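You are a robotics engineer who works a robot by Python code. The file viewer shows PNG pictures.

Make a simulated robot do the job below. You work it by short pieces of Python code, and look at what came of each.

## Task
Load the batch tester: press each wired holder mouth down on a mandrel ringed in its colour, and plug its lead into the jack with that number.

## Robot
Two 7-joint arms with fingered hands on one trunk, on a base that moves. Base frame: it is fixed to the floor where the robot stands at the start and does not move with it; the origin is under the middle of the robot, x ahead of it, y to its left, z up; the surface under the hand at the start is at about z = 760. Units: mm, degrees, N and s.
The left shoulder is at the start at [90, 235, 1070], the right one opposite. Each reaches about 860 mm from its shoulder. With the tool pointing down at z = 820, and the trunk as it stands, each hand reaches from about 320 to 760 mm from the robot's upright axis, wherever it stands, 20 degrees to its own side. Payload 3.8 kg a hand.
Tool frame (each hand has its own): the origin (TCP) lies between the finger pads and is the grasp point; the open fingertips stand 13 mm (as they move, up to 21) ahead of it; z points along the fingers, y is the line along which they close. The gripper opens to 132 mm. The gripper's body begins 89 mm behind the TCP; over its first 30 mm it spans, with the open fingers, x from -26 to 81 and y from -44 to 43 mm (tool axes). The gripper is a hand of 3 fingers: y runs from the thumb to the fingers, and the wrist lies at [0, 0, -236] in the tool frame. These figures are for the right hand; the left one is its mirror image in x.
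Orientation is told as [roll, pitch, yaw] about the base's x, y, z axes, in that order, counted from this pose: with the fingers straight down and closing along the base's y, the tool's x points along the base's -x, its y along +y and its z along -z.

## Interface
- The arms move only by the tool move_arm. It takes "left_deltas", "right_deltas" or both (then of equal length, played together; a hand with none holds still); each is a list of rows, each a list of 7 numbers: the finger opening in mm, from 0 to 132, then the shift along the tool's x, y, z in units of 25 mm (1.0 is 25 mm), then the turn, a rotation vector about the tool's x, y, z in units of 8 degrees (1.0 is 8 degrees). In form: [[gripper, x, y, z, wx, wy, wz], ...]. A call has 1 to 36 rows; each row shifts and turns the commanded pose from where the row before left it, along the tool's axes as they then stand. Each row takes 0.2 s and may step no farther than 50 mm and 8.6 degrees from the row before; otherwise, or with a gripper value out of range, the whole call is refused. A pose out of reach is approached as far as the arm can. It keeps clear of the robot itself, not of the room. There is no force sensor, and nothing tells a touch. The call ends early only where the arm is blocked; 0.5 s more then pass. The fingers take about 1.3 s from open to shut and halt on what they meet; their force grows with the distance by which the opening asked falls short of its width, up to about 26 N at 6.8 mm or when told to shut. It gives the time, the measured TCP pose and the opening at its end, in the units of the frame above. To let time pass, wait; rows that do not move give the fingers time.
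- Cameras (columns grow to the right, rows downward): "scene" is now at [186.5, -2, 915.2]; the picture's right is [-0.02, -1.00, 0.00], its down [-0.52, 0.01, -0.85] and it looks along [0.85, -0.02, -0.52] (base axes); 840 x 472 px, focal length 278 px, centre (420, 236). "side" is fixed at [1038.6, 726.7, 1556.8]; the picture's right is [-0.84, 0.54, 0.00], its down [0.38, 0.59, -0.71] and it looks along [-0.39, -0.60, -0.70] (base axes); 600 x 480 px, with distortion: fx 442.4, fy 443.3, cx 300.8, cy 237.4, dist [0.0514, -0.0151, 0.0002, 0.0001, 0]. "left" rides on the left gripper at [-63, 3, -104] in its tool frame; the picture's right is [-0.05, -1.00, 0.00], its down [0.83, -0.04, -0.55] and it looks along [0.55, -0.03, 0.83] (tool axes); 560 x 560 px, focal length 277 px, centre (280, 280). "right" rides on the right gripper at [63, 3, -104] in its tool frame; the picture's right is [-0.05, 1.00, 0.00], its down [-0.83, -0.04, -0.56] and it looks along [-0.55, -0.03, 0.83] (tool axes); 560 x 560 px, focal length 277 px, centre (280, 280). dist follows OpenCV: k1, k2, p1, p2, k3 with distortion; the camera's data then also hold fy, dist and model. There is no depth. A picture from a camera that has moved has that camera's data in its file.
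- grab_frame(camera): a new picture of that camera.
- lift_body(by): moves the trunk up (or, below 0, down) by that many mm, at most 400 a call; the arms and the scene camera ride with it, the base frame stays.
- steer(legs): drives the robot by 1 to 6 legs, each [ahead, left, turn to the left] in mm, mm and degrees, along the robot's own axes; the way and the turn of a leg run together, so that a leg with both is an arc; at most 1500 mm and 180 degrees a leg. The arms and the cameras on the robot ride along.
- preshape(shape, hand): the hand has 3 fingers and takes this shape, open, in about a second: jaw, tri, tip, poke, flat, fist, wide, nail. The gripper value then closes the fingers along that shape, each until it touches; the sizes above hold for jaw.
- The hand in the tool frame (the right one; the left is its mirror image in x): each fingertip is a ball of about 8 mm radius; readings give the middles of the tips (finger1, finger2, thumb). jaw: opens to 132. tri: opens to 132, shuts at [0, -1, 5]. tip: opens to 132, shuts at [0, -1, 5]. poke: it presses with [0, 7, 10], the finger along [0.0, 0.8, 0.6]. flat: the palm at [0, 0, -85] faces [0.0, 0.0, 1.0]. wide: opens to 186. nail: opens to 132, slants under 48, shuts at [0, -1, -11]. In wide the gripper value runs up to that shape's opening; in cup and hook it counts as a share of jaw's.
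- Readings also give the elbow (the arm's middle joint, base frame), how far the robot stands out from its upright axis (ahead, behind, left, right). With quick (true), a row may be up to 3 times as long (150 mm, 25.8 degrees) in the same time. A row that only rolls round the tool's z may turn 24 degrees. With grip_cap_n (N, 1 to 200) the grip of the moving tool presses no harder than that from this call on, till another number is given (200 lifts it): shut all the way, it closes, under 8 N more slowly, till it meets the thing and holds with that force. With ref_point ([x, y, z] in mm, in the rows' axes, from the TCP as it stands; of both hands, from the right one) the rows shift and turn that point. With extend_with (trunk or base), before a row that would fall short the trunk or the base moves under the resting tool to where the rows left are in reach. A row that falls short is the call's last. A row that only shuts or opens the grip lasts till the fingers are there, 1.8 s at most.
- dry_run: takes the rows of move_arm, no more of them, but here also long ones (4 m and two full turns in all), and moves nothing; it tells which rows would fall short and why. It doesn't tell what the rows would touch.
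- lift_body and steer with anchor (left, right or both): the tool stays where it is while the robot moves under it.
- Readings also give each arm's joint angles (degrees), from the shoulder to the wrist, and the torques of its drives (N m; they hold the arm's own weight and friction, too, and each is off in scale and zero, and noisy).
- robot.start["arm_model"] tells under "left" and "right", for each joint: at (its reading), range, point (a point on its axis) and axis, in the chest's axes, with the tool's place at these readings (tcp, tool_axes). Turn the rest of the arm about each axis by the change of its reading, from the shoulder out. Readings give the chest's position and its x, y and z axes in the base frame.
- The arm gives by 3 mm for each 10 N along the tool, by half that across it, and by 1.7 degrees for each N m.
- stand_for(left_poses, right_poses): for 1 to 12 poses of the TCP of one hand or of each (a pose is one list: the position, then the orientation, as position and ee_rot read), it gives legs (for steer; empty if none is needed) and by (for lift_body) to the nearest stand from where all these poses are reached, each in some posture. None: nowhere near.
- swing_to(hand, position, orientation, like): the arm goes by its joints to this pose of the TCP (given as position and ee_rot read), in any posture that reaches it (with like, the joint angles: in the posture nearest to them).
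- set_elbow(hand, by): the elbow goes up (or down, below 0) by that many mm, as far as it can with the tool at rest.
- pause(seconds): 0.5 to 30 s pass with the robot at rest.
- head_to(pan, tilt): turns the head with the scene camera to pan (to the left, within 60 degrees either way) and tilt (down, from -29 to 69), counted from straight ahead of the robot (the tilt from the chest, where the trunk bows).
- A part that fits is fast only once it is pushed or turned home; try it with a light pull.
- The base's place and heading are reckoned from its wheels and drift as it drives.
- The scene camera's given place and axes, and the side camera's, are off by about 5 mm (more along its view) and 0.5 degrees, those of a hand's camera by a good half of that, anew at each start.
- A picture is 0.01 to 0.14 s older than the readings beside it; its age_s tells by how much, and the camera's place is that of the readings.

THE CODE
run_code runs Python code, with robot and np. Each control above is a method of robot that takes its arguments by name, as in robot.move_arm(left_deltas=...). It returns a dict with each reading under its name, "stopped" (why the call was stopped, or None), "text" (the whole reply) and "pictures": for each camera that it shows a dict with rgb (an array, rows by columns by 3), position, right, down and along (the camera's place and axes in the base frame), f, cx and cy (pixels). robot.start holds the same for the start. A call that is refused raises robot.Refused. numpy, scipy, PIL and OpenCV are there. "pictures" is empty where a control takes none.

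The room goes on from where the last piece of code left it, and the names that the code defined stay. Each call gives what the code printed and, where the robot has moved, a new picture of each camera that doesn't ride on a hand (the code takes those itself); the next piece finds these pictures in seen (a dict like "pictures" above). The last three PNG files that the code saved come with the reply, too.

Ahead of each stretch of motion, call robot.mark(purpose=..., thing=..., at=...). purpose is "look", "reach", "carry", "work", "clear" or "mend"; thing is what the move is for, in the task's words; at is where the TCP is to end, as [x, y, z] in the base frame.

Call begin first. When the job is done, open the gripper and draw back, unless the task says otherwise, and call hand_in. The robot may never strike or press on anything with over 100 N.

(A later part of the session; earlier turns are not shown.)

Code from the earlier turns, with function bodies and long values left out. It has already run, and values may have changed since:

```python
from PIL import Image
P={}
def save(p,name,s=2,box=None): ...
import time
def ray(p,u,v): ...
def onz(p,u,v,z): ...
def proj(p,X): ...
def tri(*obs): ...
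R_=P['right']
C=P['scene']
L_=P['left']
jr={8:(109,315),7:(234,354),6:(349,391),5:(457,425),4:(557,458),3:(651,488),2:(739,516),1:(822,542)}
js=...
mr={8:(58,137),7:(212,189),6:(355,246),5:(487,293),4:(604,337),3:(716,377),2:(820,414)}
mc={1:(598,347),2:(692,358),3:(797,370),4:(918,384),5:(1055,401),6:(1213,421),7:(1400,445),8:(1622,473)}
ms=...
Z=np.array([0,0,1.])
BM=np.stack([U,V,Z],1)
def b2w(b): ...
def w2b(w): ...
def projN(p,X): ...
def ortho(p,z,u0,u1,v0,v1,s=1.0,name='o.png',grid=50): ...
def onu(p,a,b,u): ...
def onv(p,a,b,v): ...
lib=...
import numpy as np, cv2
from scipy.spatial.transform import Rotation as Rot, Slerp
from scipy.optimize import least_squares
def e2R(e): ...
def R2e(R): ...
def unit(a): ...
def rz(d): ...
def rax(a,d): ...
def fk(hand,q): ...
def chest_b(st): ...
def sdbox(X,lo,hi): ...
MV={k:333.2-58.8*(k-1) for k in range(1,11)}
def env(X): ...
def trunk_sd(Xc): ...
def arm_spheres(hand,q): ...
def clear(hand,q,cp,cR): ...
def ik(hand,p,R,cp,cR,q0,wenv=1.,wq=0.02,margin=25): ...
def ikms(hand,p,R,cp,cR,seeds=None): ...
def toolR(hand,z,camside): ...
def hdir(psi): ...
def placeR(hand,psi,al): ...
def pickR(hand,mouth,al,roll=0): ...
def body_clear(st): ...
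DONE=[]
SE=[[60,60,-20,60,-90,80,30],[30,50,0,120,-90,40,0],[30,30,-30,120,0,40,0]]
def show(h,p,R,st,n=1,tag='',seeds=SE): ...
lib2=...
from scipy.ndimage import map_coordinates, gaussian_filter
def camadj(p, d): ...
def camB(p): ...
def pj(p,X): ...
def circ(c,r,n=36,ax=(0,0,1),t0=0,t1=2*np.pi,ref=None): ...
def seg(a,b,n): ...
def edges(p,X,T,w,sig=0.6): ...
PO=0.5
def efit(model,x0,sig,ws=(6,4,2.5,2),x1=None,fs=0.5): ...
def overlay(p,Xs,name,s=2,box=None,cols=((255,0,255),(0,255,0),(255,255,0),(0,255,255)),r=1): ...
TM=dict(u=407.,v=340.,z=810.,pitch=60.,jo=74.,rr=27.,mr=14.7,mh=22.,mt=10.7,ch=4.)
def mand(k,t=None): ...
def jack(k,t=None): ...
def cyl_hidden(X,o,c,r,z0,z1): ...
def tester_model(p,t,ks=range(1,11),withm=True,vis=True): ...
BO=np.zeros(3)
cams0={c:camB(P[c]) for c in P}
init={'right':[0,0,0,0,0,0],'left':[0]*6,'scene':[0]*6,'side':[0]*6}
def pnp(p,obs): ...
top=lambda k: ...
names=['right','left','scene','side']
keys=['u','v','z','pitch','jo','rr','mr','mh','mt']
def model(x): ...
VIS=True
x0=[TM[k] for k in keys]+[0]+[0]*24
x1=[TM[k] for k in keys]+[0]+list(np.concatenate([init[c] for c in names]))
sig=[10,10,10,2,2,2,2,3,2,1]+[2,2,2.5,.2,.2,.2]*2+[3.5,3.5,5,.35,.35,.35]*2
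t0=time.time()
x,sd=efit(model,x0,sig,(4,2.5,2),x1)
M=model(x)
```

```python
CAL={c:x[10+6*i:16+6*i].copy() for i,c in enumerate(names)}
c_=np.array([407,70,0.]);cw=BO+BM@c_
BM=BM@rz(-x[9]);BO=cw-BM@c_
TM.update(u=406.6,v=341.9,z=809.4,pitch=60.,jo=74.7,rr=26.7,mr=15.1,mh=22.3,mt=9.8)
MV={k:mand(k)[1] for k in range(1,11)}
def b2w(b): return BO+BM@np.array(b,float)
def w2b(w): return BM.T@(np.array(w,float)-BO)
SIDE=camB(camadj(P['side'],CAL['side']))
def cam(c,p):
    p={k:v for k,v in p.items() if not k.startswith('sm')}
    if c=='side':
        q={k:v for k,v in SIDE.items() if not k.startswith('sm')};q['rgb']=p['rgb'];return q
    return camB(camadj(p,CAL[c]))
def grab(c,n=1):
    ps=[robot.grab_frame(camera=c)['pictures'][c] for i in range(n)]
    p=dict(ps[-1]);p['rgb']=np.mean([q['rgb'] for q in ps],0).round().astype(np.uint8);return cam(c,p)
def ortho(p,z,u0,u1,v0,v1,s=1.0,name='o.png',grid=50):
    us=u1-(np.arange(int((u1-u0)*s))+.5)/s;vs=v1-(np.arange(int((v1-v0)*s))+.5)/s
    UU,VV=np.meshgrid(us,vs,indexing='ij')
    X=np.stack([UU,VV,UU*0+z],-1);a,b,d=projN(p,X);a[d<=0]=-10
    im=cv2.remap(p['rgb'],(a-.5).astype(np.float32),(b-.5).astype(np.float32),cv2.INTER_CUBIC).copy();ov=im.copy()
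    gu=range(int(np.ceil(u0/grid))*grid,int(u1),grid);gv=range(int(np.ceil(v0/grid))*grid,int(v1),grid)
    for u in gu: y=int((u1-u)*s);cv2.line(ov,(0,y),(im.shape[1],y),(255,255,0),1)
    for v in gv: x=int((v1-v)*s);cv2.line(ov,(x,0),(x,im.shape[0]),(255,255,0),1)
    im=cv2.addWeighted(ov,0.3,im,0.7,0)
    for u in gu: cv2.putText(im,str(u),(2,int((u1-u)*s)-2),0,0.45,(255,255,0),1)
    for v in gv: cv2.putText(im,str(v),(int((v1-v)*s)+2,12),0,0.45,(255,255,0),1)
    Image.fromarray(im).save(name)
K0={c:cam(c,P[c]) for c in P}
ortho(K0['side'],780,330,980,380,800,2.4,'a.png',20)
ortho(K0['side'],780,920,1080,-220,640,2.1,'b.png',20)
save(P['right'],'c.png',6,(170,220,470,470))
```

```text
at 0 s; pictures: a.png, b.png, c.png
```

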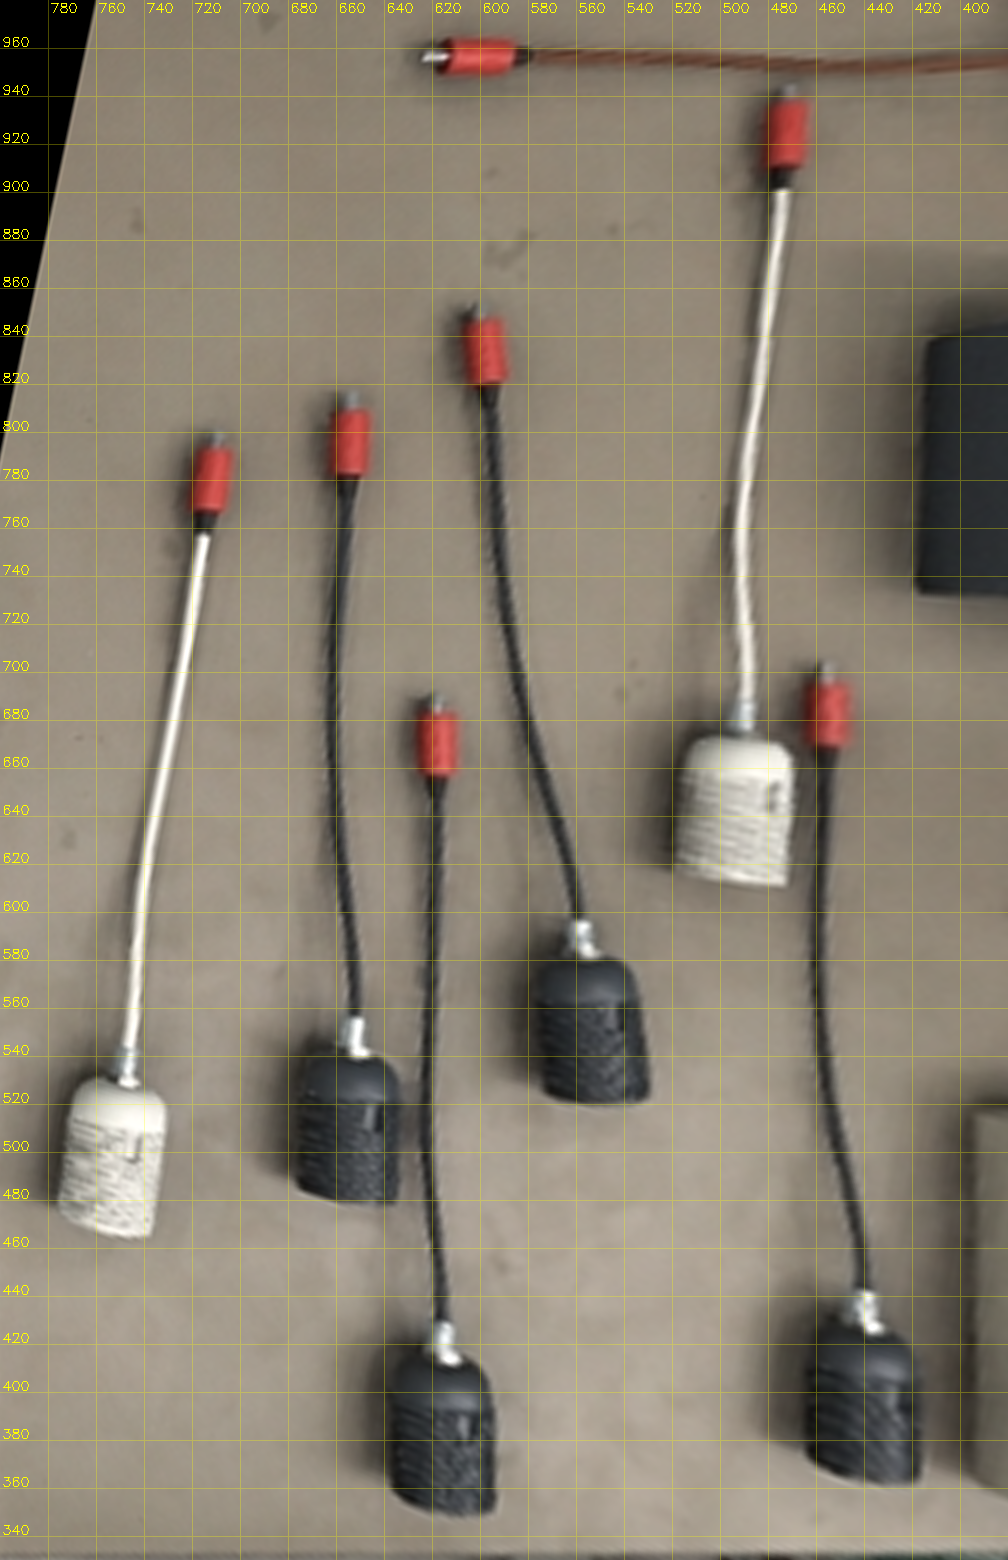

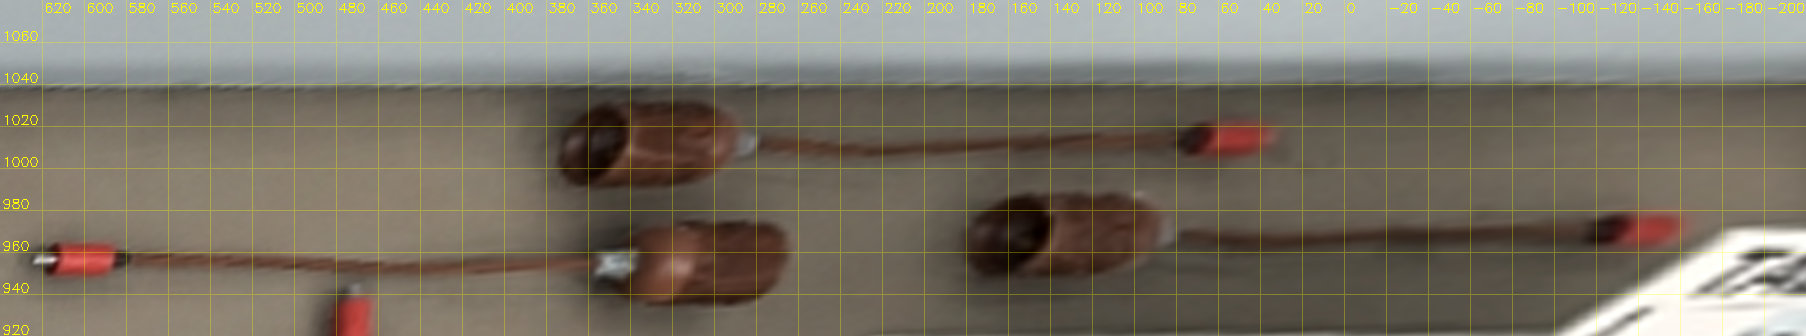

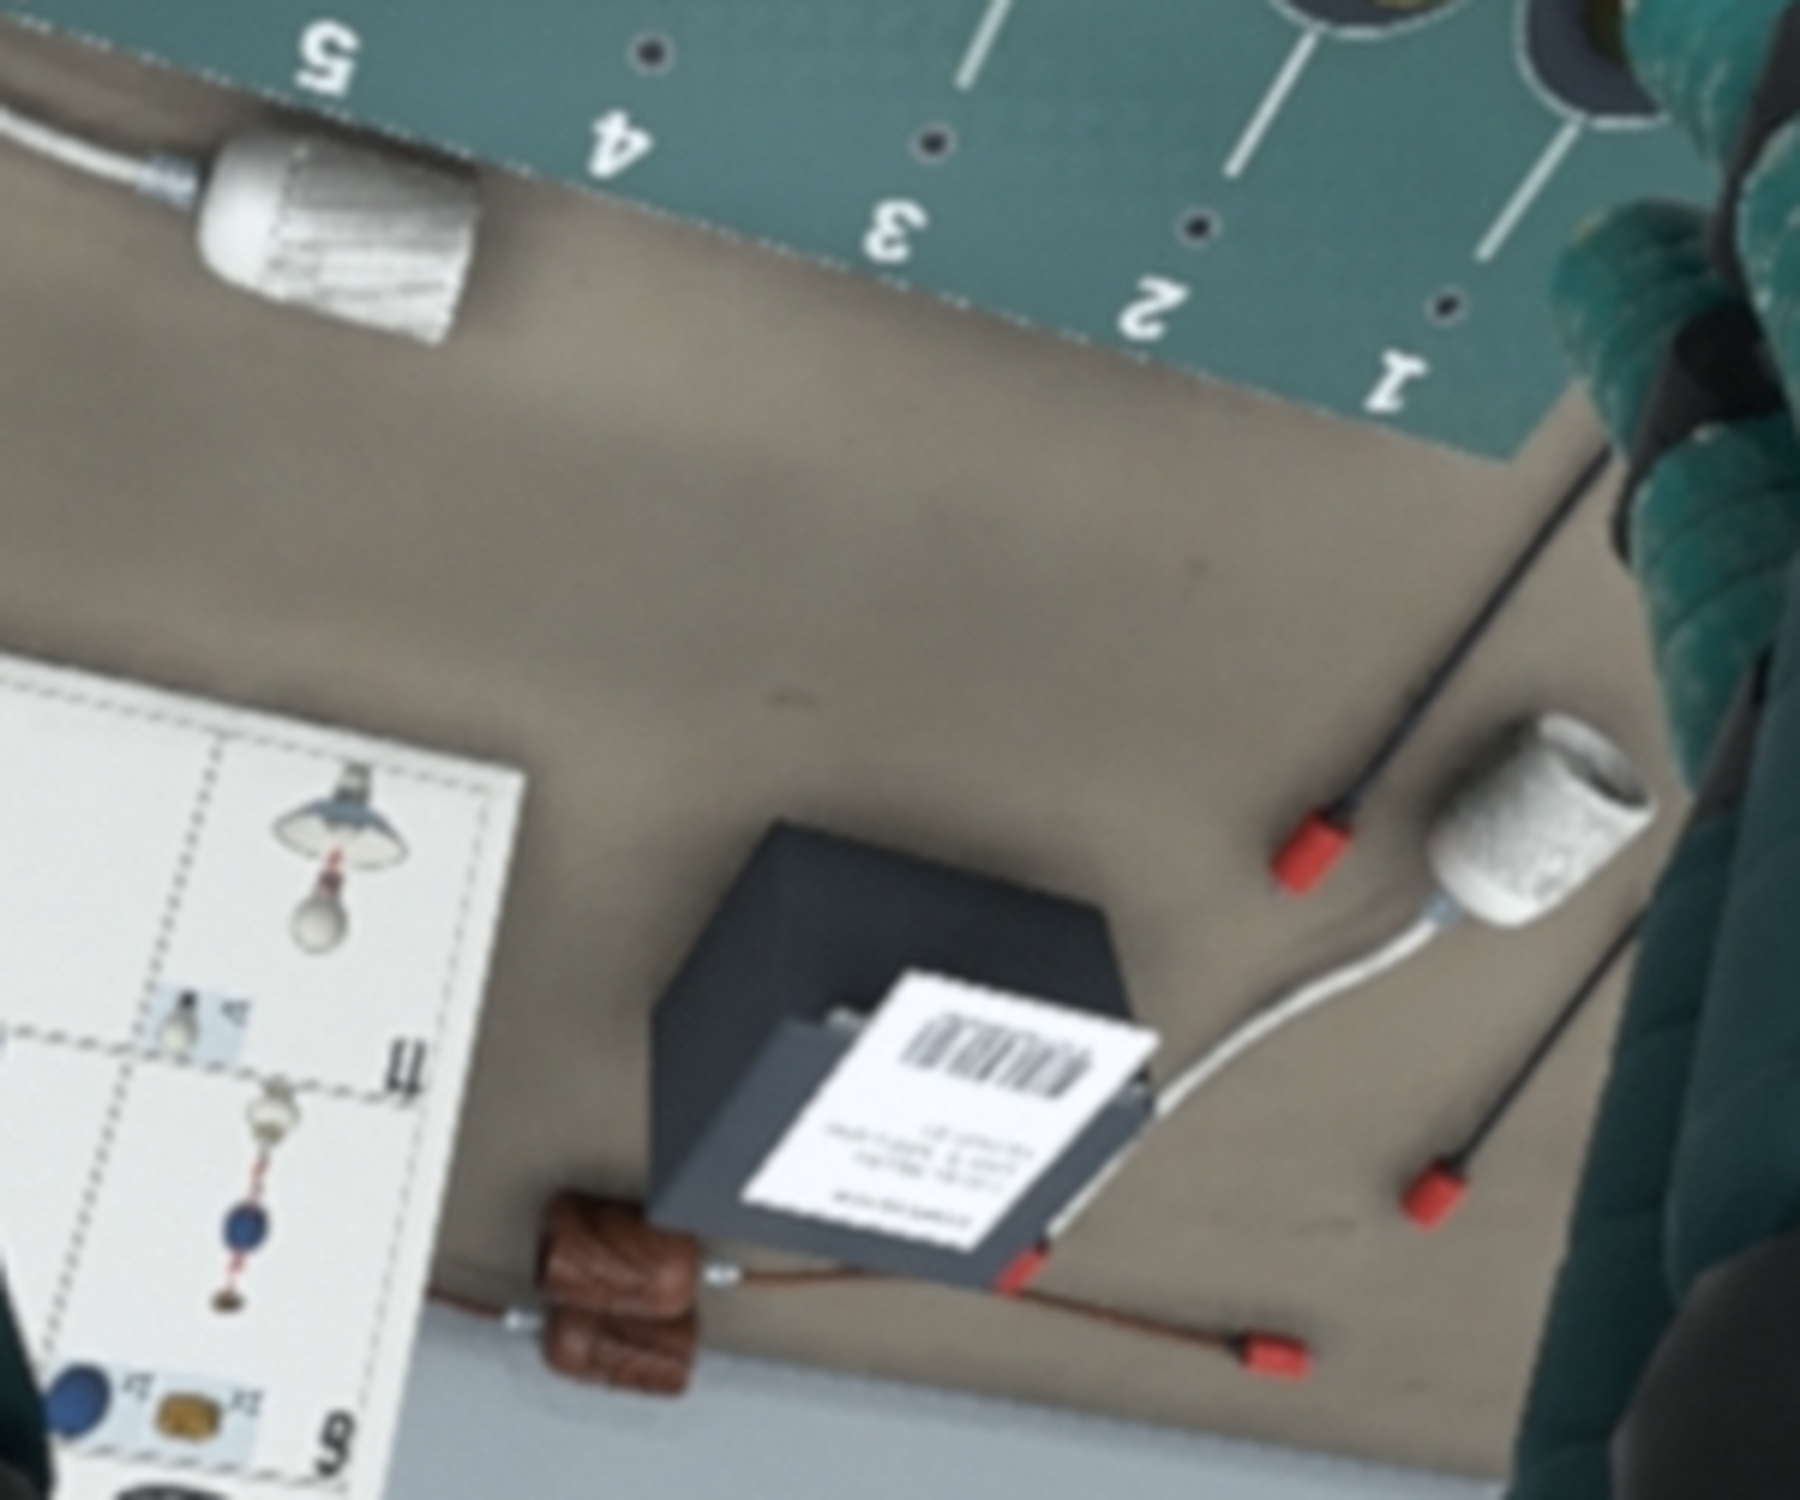

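```python
lib3=r'''
def rev_sil(o,c,a,S,Rr,dR):
    # silhouette points of a body of revolution; c base point, a axis, profile S,Rr, slope dR
    w=o-c;wa=w@a;e1=w-wa*a;D=np.linalg.norm(e1);e1/=D;e2=np.cross(a,e1)
    S=np.array(S,float);Rr=np.array(Rr,float)+0*S;dR=np.array(dR,float)+0*S
    cs=(Rr+dR*(wa-S))/D;ok=np.abs(cs)<.97;cs=np.clip(cs,-.97,.97);sn=np.sqrt(1-cs*cs);Xs=[];Ts=[]
    for sg in (1,-1):
        rad=np.outer(cs,e1)+sg*np.outer(sn,e2);X=c+np.outer(S,a)+Rr[:,None]*rad
        T=np.cross(rad-np.outer(dR,a),X-o);Xs.append(X);Ts.append(T/np.linalg.norm(T,axis=1,keepdims=True))
    return np.concatenate(Xs),np.concatenate(Ts),np.tile(ok,2).astype(float)
HM=dict(r=19.7,lc=42.,ld=16.,rd=19.,rn=4.5,ln=72.)
def holder_model(p,c,a,h=None):
    h=h or HM;o=p['position'];Xs=[];Ts=[];Ws=[]
    def add(X,T,W): Xs.append(X);Ts.append(T);Ws.append(W+np.zeros(len(X)))
    add(*rev_sil(o,c,a,np.linspace(2,h['lc']-2,12),h['r'],0))
    t=np.radians([15,28,40,50,60,68]);X,T,W=rev_sil(o,c,a,h['lc']+h['ld']*np.sin(t),h['rd']*np.cos(t),-h['rd']/h['ld']*np.tan(t));add(X,T,W*.4)
    front=(o-c)@a<0;X,T=circ(c,h['r'],24,a,ref=o-c);near=((X-c)*(o-X)).sum(1)>0
    add(X,T,(~near)*1.+.0 if front else near*1.)
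    X,T,W=rev_sil(o,c,a,np.linspace(h['ln']-10,h['ln']-2,4),h['rn'],0)
    ang=unit(o-c-a*60)@a;add(X,T,W*(.7 if ang>-.35 else 0))
    return np.concatenate(Xs),np.concatenate(Ts),np.concatenate(Ws)
def azel(az,el): return hdir(az)*np.cos(np.radians(el))+Z*np.sin(np.radians(el))
def tile(ims,name,cols=3):
    h=max(i.shape[0] for i in ims);w=max(i.shape[1] for i in ims);rows=(len(ims)+cols-1)//cols
    out=np.zeros((rows*h,min(cols,len(ims))*w,3),np.uint8)
    for i,m in enumerate(ims): out[i//cols*h:i//cols*h+m.shape[0],i%cols*w:i%cols*w+m.shape[1]]=m
    Image.fromarray(out).save(name)
def around(p,c,rad,Xs=(),size=500,r=1):
    x=pj(p,c);d=(np.array(c)-p['position'])@p['along'];h=max(6,int(rad*p['f']/d));x=np.round(x).astype(int)
    return overlay(p,Xs,None,size/(2*h),(x[0]-h,x[1]-h,x[0]+h,x[1]+h),r=r)
'''
open('lib3.py','w').write(lib3);exec(lib3)
# mouth u,v and heading of the axis (mouth -> lead)
H={'K1':(365,440,0),'K2':(352,616,0),'K3':(522,553,3),'K4':(481,656,-3),'W1':(468,758,-5),'W2':(614,495,-5),'W3':(557,143,-90),'B1':(955,281,90),'B2':(1011,358,-90),'B3':(968,160,-90)}
HV={'K2':['side','scene'],'K4':['side','scene'],'W1':['side','scene'],'W2':['side','scene','right'],'W3':['side','right'],'B1':['side','right']}
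HF={};ims=[]
for n,cs in HV.items():
    def model(x):
        h=dict(HM,r=x[4],lc=x[5]-16,ln=x[5]+14);return [(K0[c],*holder_model(K0[c],x[:3],hdir(x[3]),h)) for c in cs]
    x,sd=efit(model,[*H[n][:2],779,H[n][2],19.7,58],[8,8,5,8,1,3],(3,2,1.5));print(n,x,sd);HF[n]=x
    for p,X,T,W in model(x): ims.append(around(p,x[:3]+30*hdir(x[3]),60,[X[W>0]],380))
tile(ims,'a.png',5)
```

```text
K2 [355.89 614.24 777.82   0.65  18.91  58.66] [0.31 0.48 0.18 0.94 0.16 1.04]
K4 [482.87 654.21 777.56  -1.12  18.82  59.18] [0.36 0.48 0.25 0.88 0.2  1.25]
W1 [470.57 755.62 777.85  -7.26  18.74  58.89] [0.34 0.43 0.26 0.77 0.18 1.11]
W2 [613.56 495.41 778.9   -4.64  18.25  59.97] [0.39 0.48 0.25 0.91 0.18 1.09]
W3 [557.28 141.   779.31 -89.91  18.8   59.61] [0.4  0.32 0.54 0.66 0.19 0.94]
B1 [954.39 282.88 779.6   89.16  18.85  57.94] [0.52 0.56 0.42 0.85 0.22 1.59]
at 0 s; pictures: a.png
```

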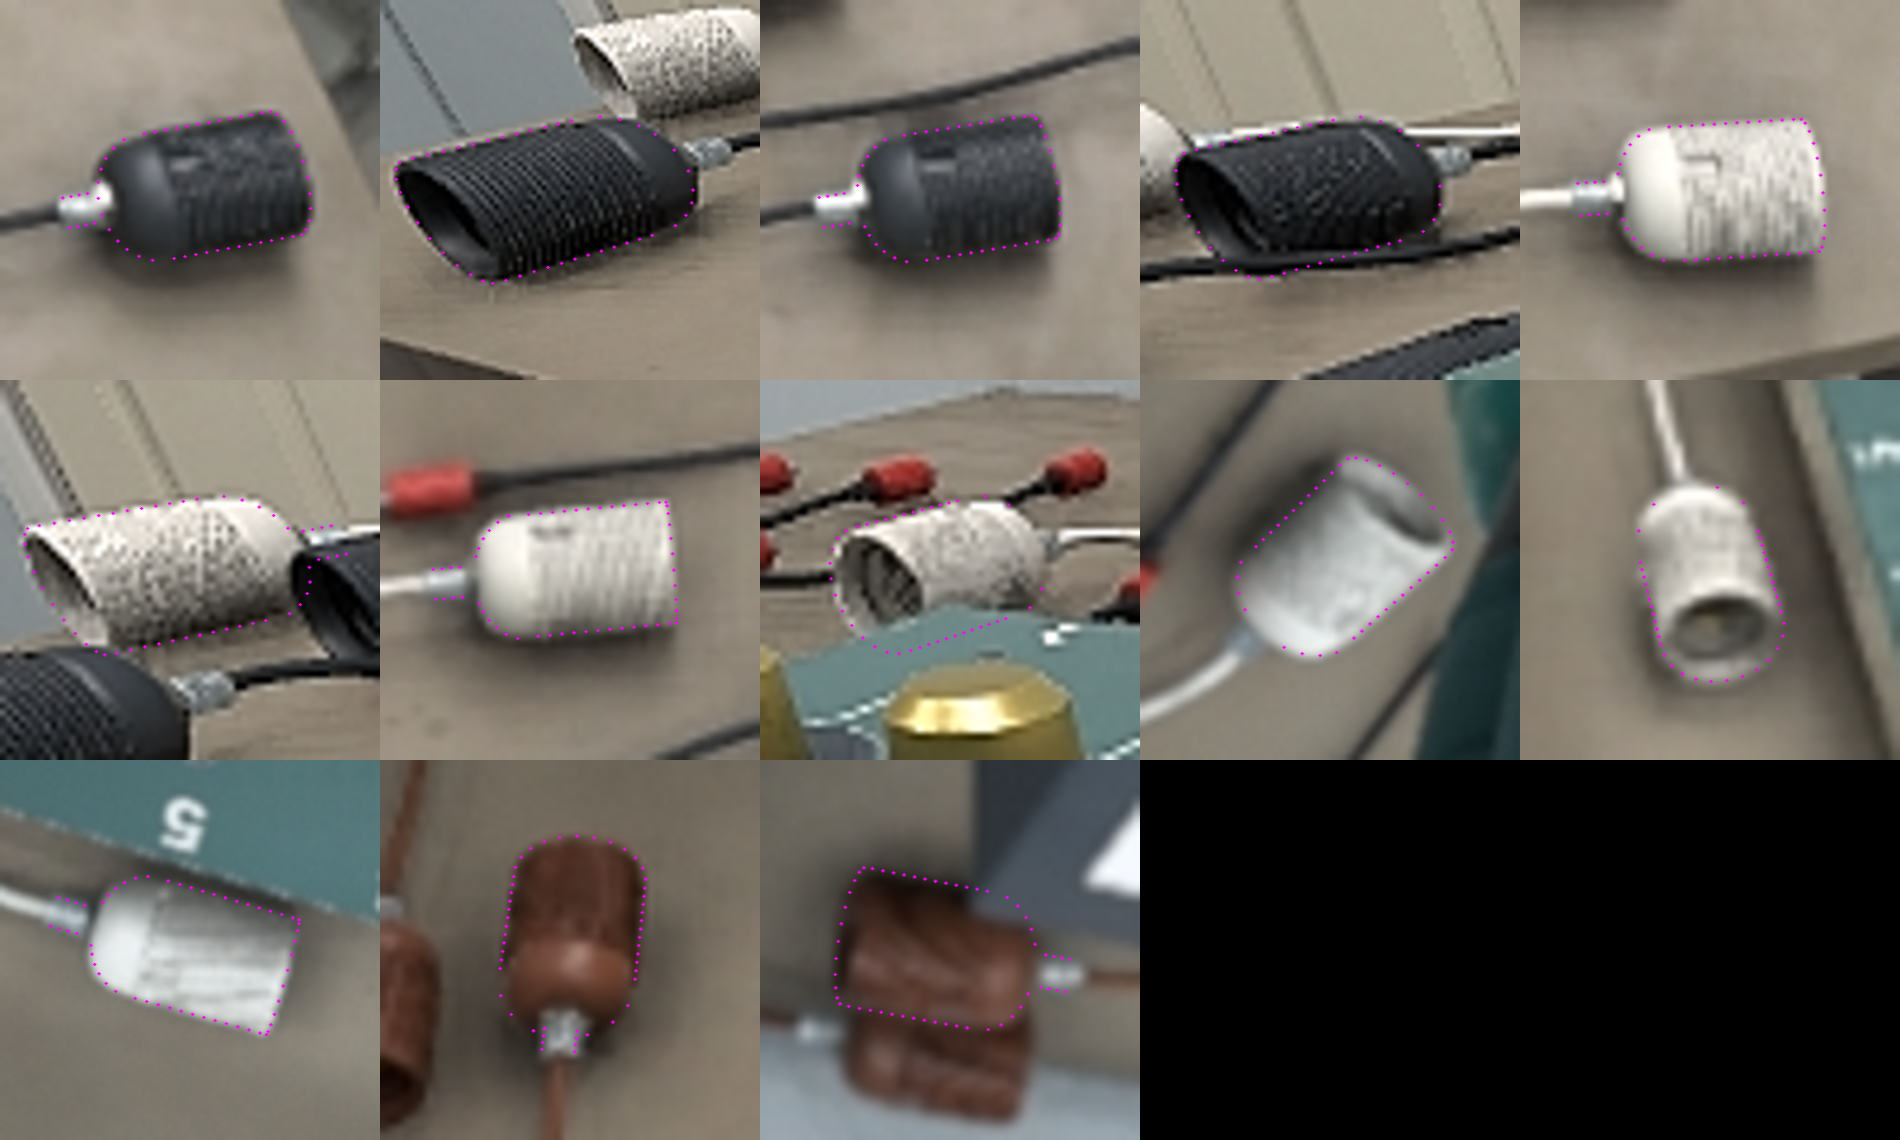

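```python
HM.update(r=18.9,lc=43.,ld=16.,rd=18.3,ln=73.)
s_,r_,c_=K0['side'],K0['right'],K0['scene']
print('board BL',tri((s_,555/2.5,570/2.5),(c_,1000/2.2,342/2.2),(r_,170+525/6,220+773/6)))
print('board TL',tri((s_,335/2.5,375/2.5),(c_,1059/2.2,8/2.2)))
print('board BR',tri((s_,532/2.5,350/2.5),(c_,1562/2.2,393/2.2)))
print('box top back left',onz(s_,433/2.5,682/2.5,835),'front left',tri((s_,70+708/4.5,130+615/4.5),(r_,170+1155/6,220+1100/6),(c_,809/2.2,250/2.2)))
print('box top back right',tri((s_,70+478/4.5,130+474/4.5),(r_,170+650/6,220+1220/6),(c_,959/2.2,241/2.2)))
print('label corner',tri((s_,70+760/4.5,130+574/4.5),(r_,170+1160/6,220+1035/6)))
print('base back',onz(s_,364/2.5,598/2.5,762),'strut',onz(s_,70+365/4.5,130+390/4.5,762))
print('table corner',tri((s_,1193/2.5,1064/2.5),(c_,23/2.2,416/2.2)),'back edge',onz(s_,160/2.5,1000/2.5,760))
lib4=r'''
LAST=robot.start
def rd(r):
    global LAST
    if 'left_position' in r: LAST=r
    return r
def pose(h,r=None):
    r=r or LAST;return w2b(r[h+'_position']),BM.T@e2R(r[h+'_ee_rot'])
def chest(r=None):
    r=r or LAST;u_,_,v_=np.linalg.svd(np.array(r['chest axes']).T);return w2b(r['chest position']),BM.T@(u_@v_)
def stand(r=None):
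    r=r or LAST;x,y,a=r['robot x, y, heading'];p=w2b([x,y,0]);d=BM.T@hdir(a);return np.array([p[0],p[1],np.degrees(np.arctan2(d[1],d[0]))])
def ang(Ra,Rb): return np.degrees(Rot.from_matrix(Ra.T@Rb).magnitude())
def mkpath(start,wps,win=0.5,n=None):
    # wps: (p,R,grip,speed[,turn speed]); returns poses every 0.2 s
    ps=[np.array(start[0],float)];Rs=[start[1]];ts=[0];gs=[]
    for w in wps:
        p=np.array(w[0],float);R=w[1] if w[1] is not None else Rs[-1];ws=w[4] if len(w)>4 else 40
        dt=max(np.linalg.norm(p-ps[-1])/w[3],ang(Rs[-1],R)/ws,0.02);ps.append(p);Rs.append(R);ts.append(ts[-1]+dt);gs.append(w[2])
    ts=np.array(ts);ps=np.array(ps);N=n or int(np.ceil((ts[-1]+win)/0.2));ts*=(N*.2-win)/ts[-1]
    sl=Slerp(ts,Rot.from_matrix(Rs));out=[];k=np.hanning(23)[1:-1]**.5;k/=k.sum()
    for i in range(1,N+1):
        t=np.clip(i*.2-np.linspace(0,win,21),0,ts[-1])
        p=np.array([np.interp(t,ts,ps[:,j])@k for j in range(3)]);R=sl(t).mean(weights=k).as_matrix()
        out.append((p,R,gs[min(len(gs)-1,max(0,np.searchsorted(ts,i*.2-win/2)-1))]))
    return out
def torows(start,path):
    p0,R0_=start;rows=[]
    for p,R,g in path:
        rows.append([float(g),*(R0_.T@(p-p0)/25),*(np.degrees(Rot.from_matrix(R0_.T@R).as_rotvec())/8)]);p0,R0_=p,R
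    return [[float(v) for v in r] for r in rows]
def simpath(h,path,q0=None,cs=None,step=2,verbose=True):
    cp,cR=cs or chest();q=np.array(q0 if q0 is not None else LAST[h+'_joint angles'],float)
    idx=list(range(step-1,len(path)-1,step))+[len(path)-1]
    for i in idx:
        p,R,g=path[i];q,e,c,_=ik(h,p,R,cp,cR,q,wq=.03)
        if verbose: print(i,np.round(p),np.round(q),'e%.1f'%e,c,np.round(cp+cR@fk(h,q)[2][3]))
    return q
def rep(h='left',r=None):
    r=r or LAST;p,R=pose(h,r)
    print('t',r['time'],'stopped',r.get('stopped'),'| tcp',p,'z',R[:,2],'grip',r[h+'_gripper_width'],'q',r[h+'_joint angles'],'elb',np.round(w2b(r[h+'_elbow'])))
CMD={}
def cur(h): return CMD.get(h) or pose(h)
def dry(h,path,start=None):
    rows=torows(start or cur(h),path)
    if len(rows)>36:
        k=int(np.ceil(len(path)/36));rows=torows(start or cur(h),path[::-1][::k][::-1])
    print(len(path),'rows;',robot.dry_run(**{h+'_deltas':rows})['text'])
def run(h,path,other=None,**kw):
    rows=torows(cur(h),path);oh='right' if h=='left' else 'left';rows2=torows(cur(oh),other) if other else None
    for i in range(0,len(rows),36):
        a={h+'_deltas':rows[i:i+36]}
        if other: a[oh+'_deltas']=rows2[i:i+36]
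        r=rd(robot.move_arm(**a,**kw))
        if r['stopped']: print('STOPPED',r['text']);CMD.pop(h,None);return r
    CMD[h]=path[-1][:2]
    if other: CMD[oh]=other[-1][:2]
    p,R=pose(h);rep(h);print('   off cmd',p-path[-1][0],'%.2f deg'%ang(R,path[-1][1]))
    return r
def mark(purpose,thing,p): robot.mark(purpose=purpose,thing=thing,at=[float(round(v,1)) for v in b2w(p)])
def leg_to(st,s0=None):
    s0=stand() if s0 is None else s0;th=np.radians(st[2]-s0[2]);d=rz(-s0[2])[:2,:2]@(np.array(st[:2])-s0[:2])
    if abs(th)>1e-4: d=rz(-np.degrees(th)/2)[:2,:2]@d*(th/2)/np.sin(th/2)
    return [float(d[0]),float(d[1]),float(np.degrees(th))]
'''
open('lib4.py','w').write(lib4);exec(lib4)
print(stand(),leg_to((130,410,-55)))
```

```text
board BL (array([731.79, 205.37, 763.78]), [1.9, 1.9, 1.2])
board TL (array([ 884.17,  208.31, 1024.51]), [1.2, 1.2])
board BR (array([ 731.59, -213.69,  765.98]), [1.0, 1.0])
box top back left [840.22 398.99 835.  ] front left (array([727.78, 399.48, 832.53]), [2.2, 1.7, 0.5])
box top back right (array([834.87, 281.74, 833.41]), [0.6, 0.5, 0.2])
label corner (array([698.76, 383.  , 835.67]), [0.4, 0.4])
base back [923.28 205.11 762.  ] strut [913.15 120.94 762.  ]
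table corner (array([321.69, 795.6 , 759.  ]), [0.8, 0.8]) back edge [1047.22  604.04  760.  ]
[ 4.33 -4.53 21.94] [2.747629588214098, 467.49899898700767, -76.94362753785819]
at 0 s; pictures: none, as the robot has not moved
```

```python
src=lib[lib.index('def env(X)'):lib.index('def trunk_sd')]
src=src.replace('[327,-1200,722],[1054,790,760]','[322,-1200,722],[1047,796,760]').replace('[357,-238,750],[515,375,812]','[356,-238,750],[514,381,810]').replace('[705,288,750],[850,408,844]','[698,280,750],[841,401,837]').replace('1054-X','1050-X').replace('[0,-205,-3],[308,200,5]','[0,-215,-3],[304,208,5]').replace('[732,0,762]','[731,0,763]').replace('(13.5,834)','(15,832)').replace('(20,875)','(19,870)')
exec(src);_bd=unit([152.4,0,260.7]);_bn=np.array([_bd[2],0,-_bd[0]])
print(body_clear((130,410,-55)))
mark('reach','brown holder',[954,312,783])
r=rd(robot.steer(legs=[leg_to((130,410,-55))]))
print(r['text']);print(stand())
```

```text
({'table': 46, 'tester': 74}, 'knee u', 356, 'shoulder', array([ 362.,  502., 1058.]))
time: 4.5
left_position: [686.1, 84.0, 1071.3]
left_ee_rot: [-0.2, 0.0, -74.6]
left_gripper_width: 131.8
left_shape: jaw
left_fingertips: [[-12.1, 74.8, 4.4], [12.0, 73.7, 4.7], [0.2, -75.6, 3.3]]
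left_joint angles: [105.8, 102.1, -36.9, 117.7, -56.5, 115.2, -36.2]
left_joint torques: [6.26, 4.64, 5.16, -2.12, -0.03, -0.06, -0.11]
left_elbow: [829.7, 303.7, 1164.0]
right_position: [365.8, -86.8, 1009.1]
right_ee_rot: [0.0, 0.0, -74.7]
right_gripper_width: 131.8
right_shape: jaw
right_fingertips: [[12.0, 74.1, 5.1], [-11.8, 73.7, 4.2], [0.5, -75.4, 3.8]]
right_joint angles: [117.4, 40.0, -48.8, 100.2, 100.2, -115.2, -0.7]
right_joint torques: [16.81, 4.65, 5.15, 0.25, 0.13, -0.15, -0.2]
right_elbow: [100.0, -124.9, 1112.9]
trunk travel left (down, up): [-367.0, 114.0]
robot x, y, heading: [267.7, 340.5, -74.8]
stands out: [493.0, 280.0, 600.0, 352.0]
chest position: [282.5, 301.2, 1066.4]
chest axes: [[0.2335, -0.8555, -0.4622], [0.9646, 0.2638, -0.0009], [0.1227, -0.4456, 0.8868]]
head pan, tilt: [-1.2, 31.4]
cut short: leg 1
[122.09 413.93 -52.96]
at 4 s; pictures: scene, side
```

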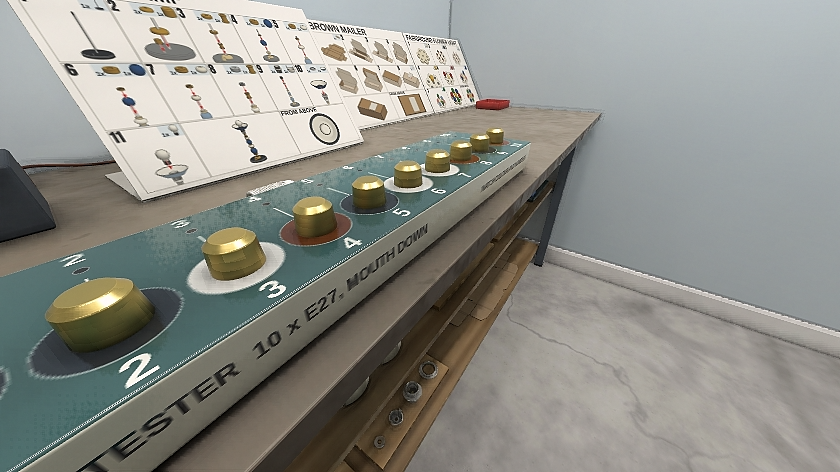

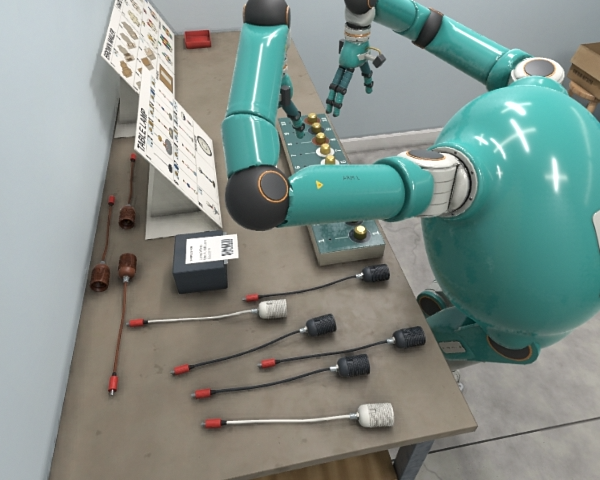

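```python
print(r['stopped'],{k:v for k,v in r.items() if 'cut' in k})
G={c:grab(c) for c in ['scene','side','left','right']}
def moved(p,d,c=(407,100,0)):
    q=dict(p);R=rz(d[3]);q['position']=R@(p['position']-c)+c+d[:3]
    for k in ('right','down','along'): q[k]=R@p[k]
    return q
ims=[]
for c in ['scene','left','right']:
    X,T,W=tester_model(G[c],TM);ims.append(overlay(G[c],[X[W>0]],None,1.6 if c!='scene' else 2))
tile(ims[1:],'a.png');Image.fromarray(ims[0]).save('b.png')
save(G['side'],'c.png',5,(360,180,600,440))
```

```text
None {'cut short': 'leg 1'}
at 4 s; pictures: a.png, b.png, c.png
```

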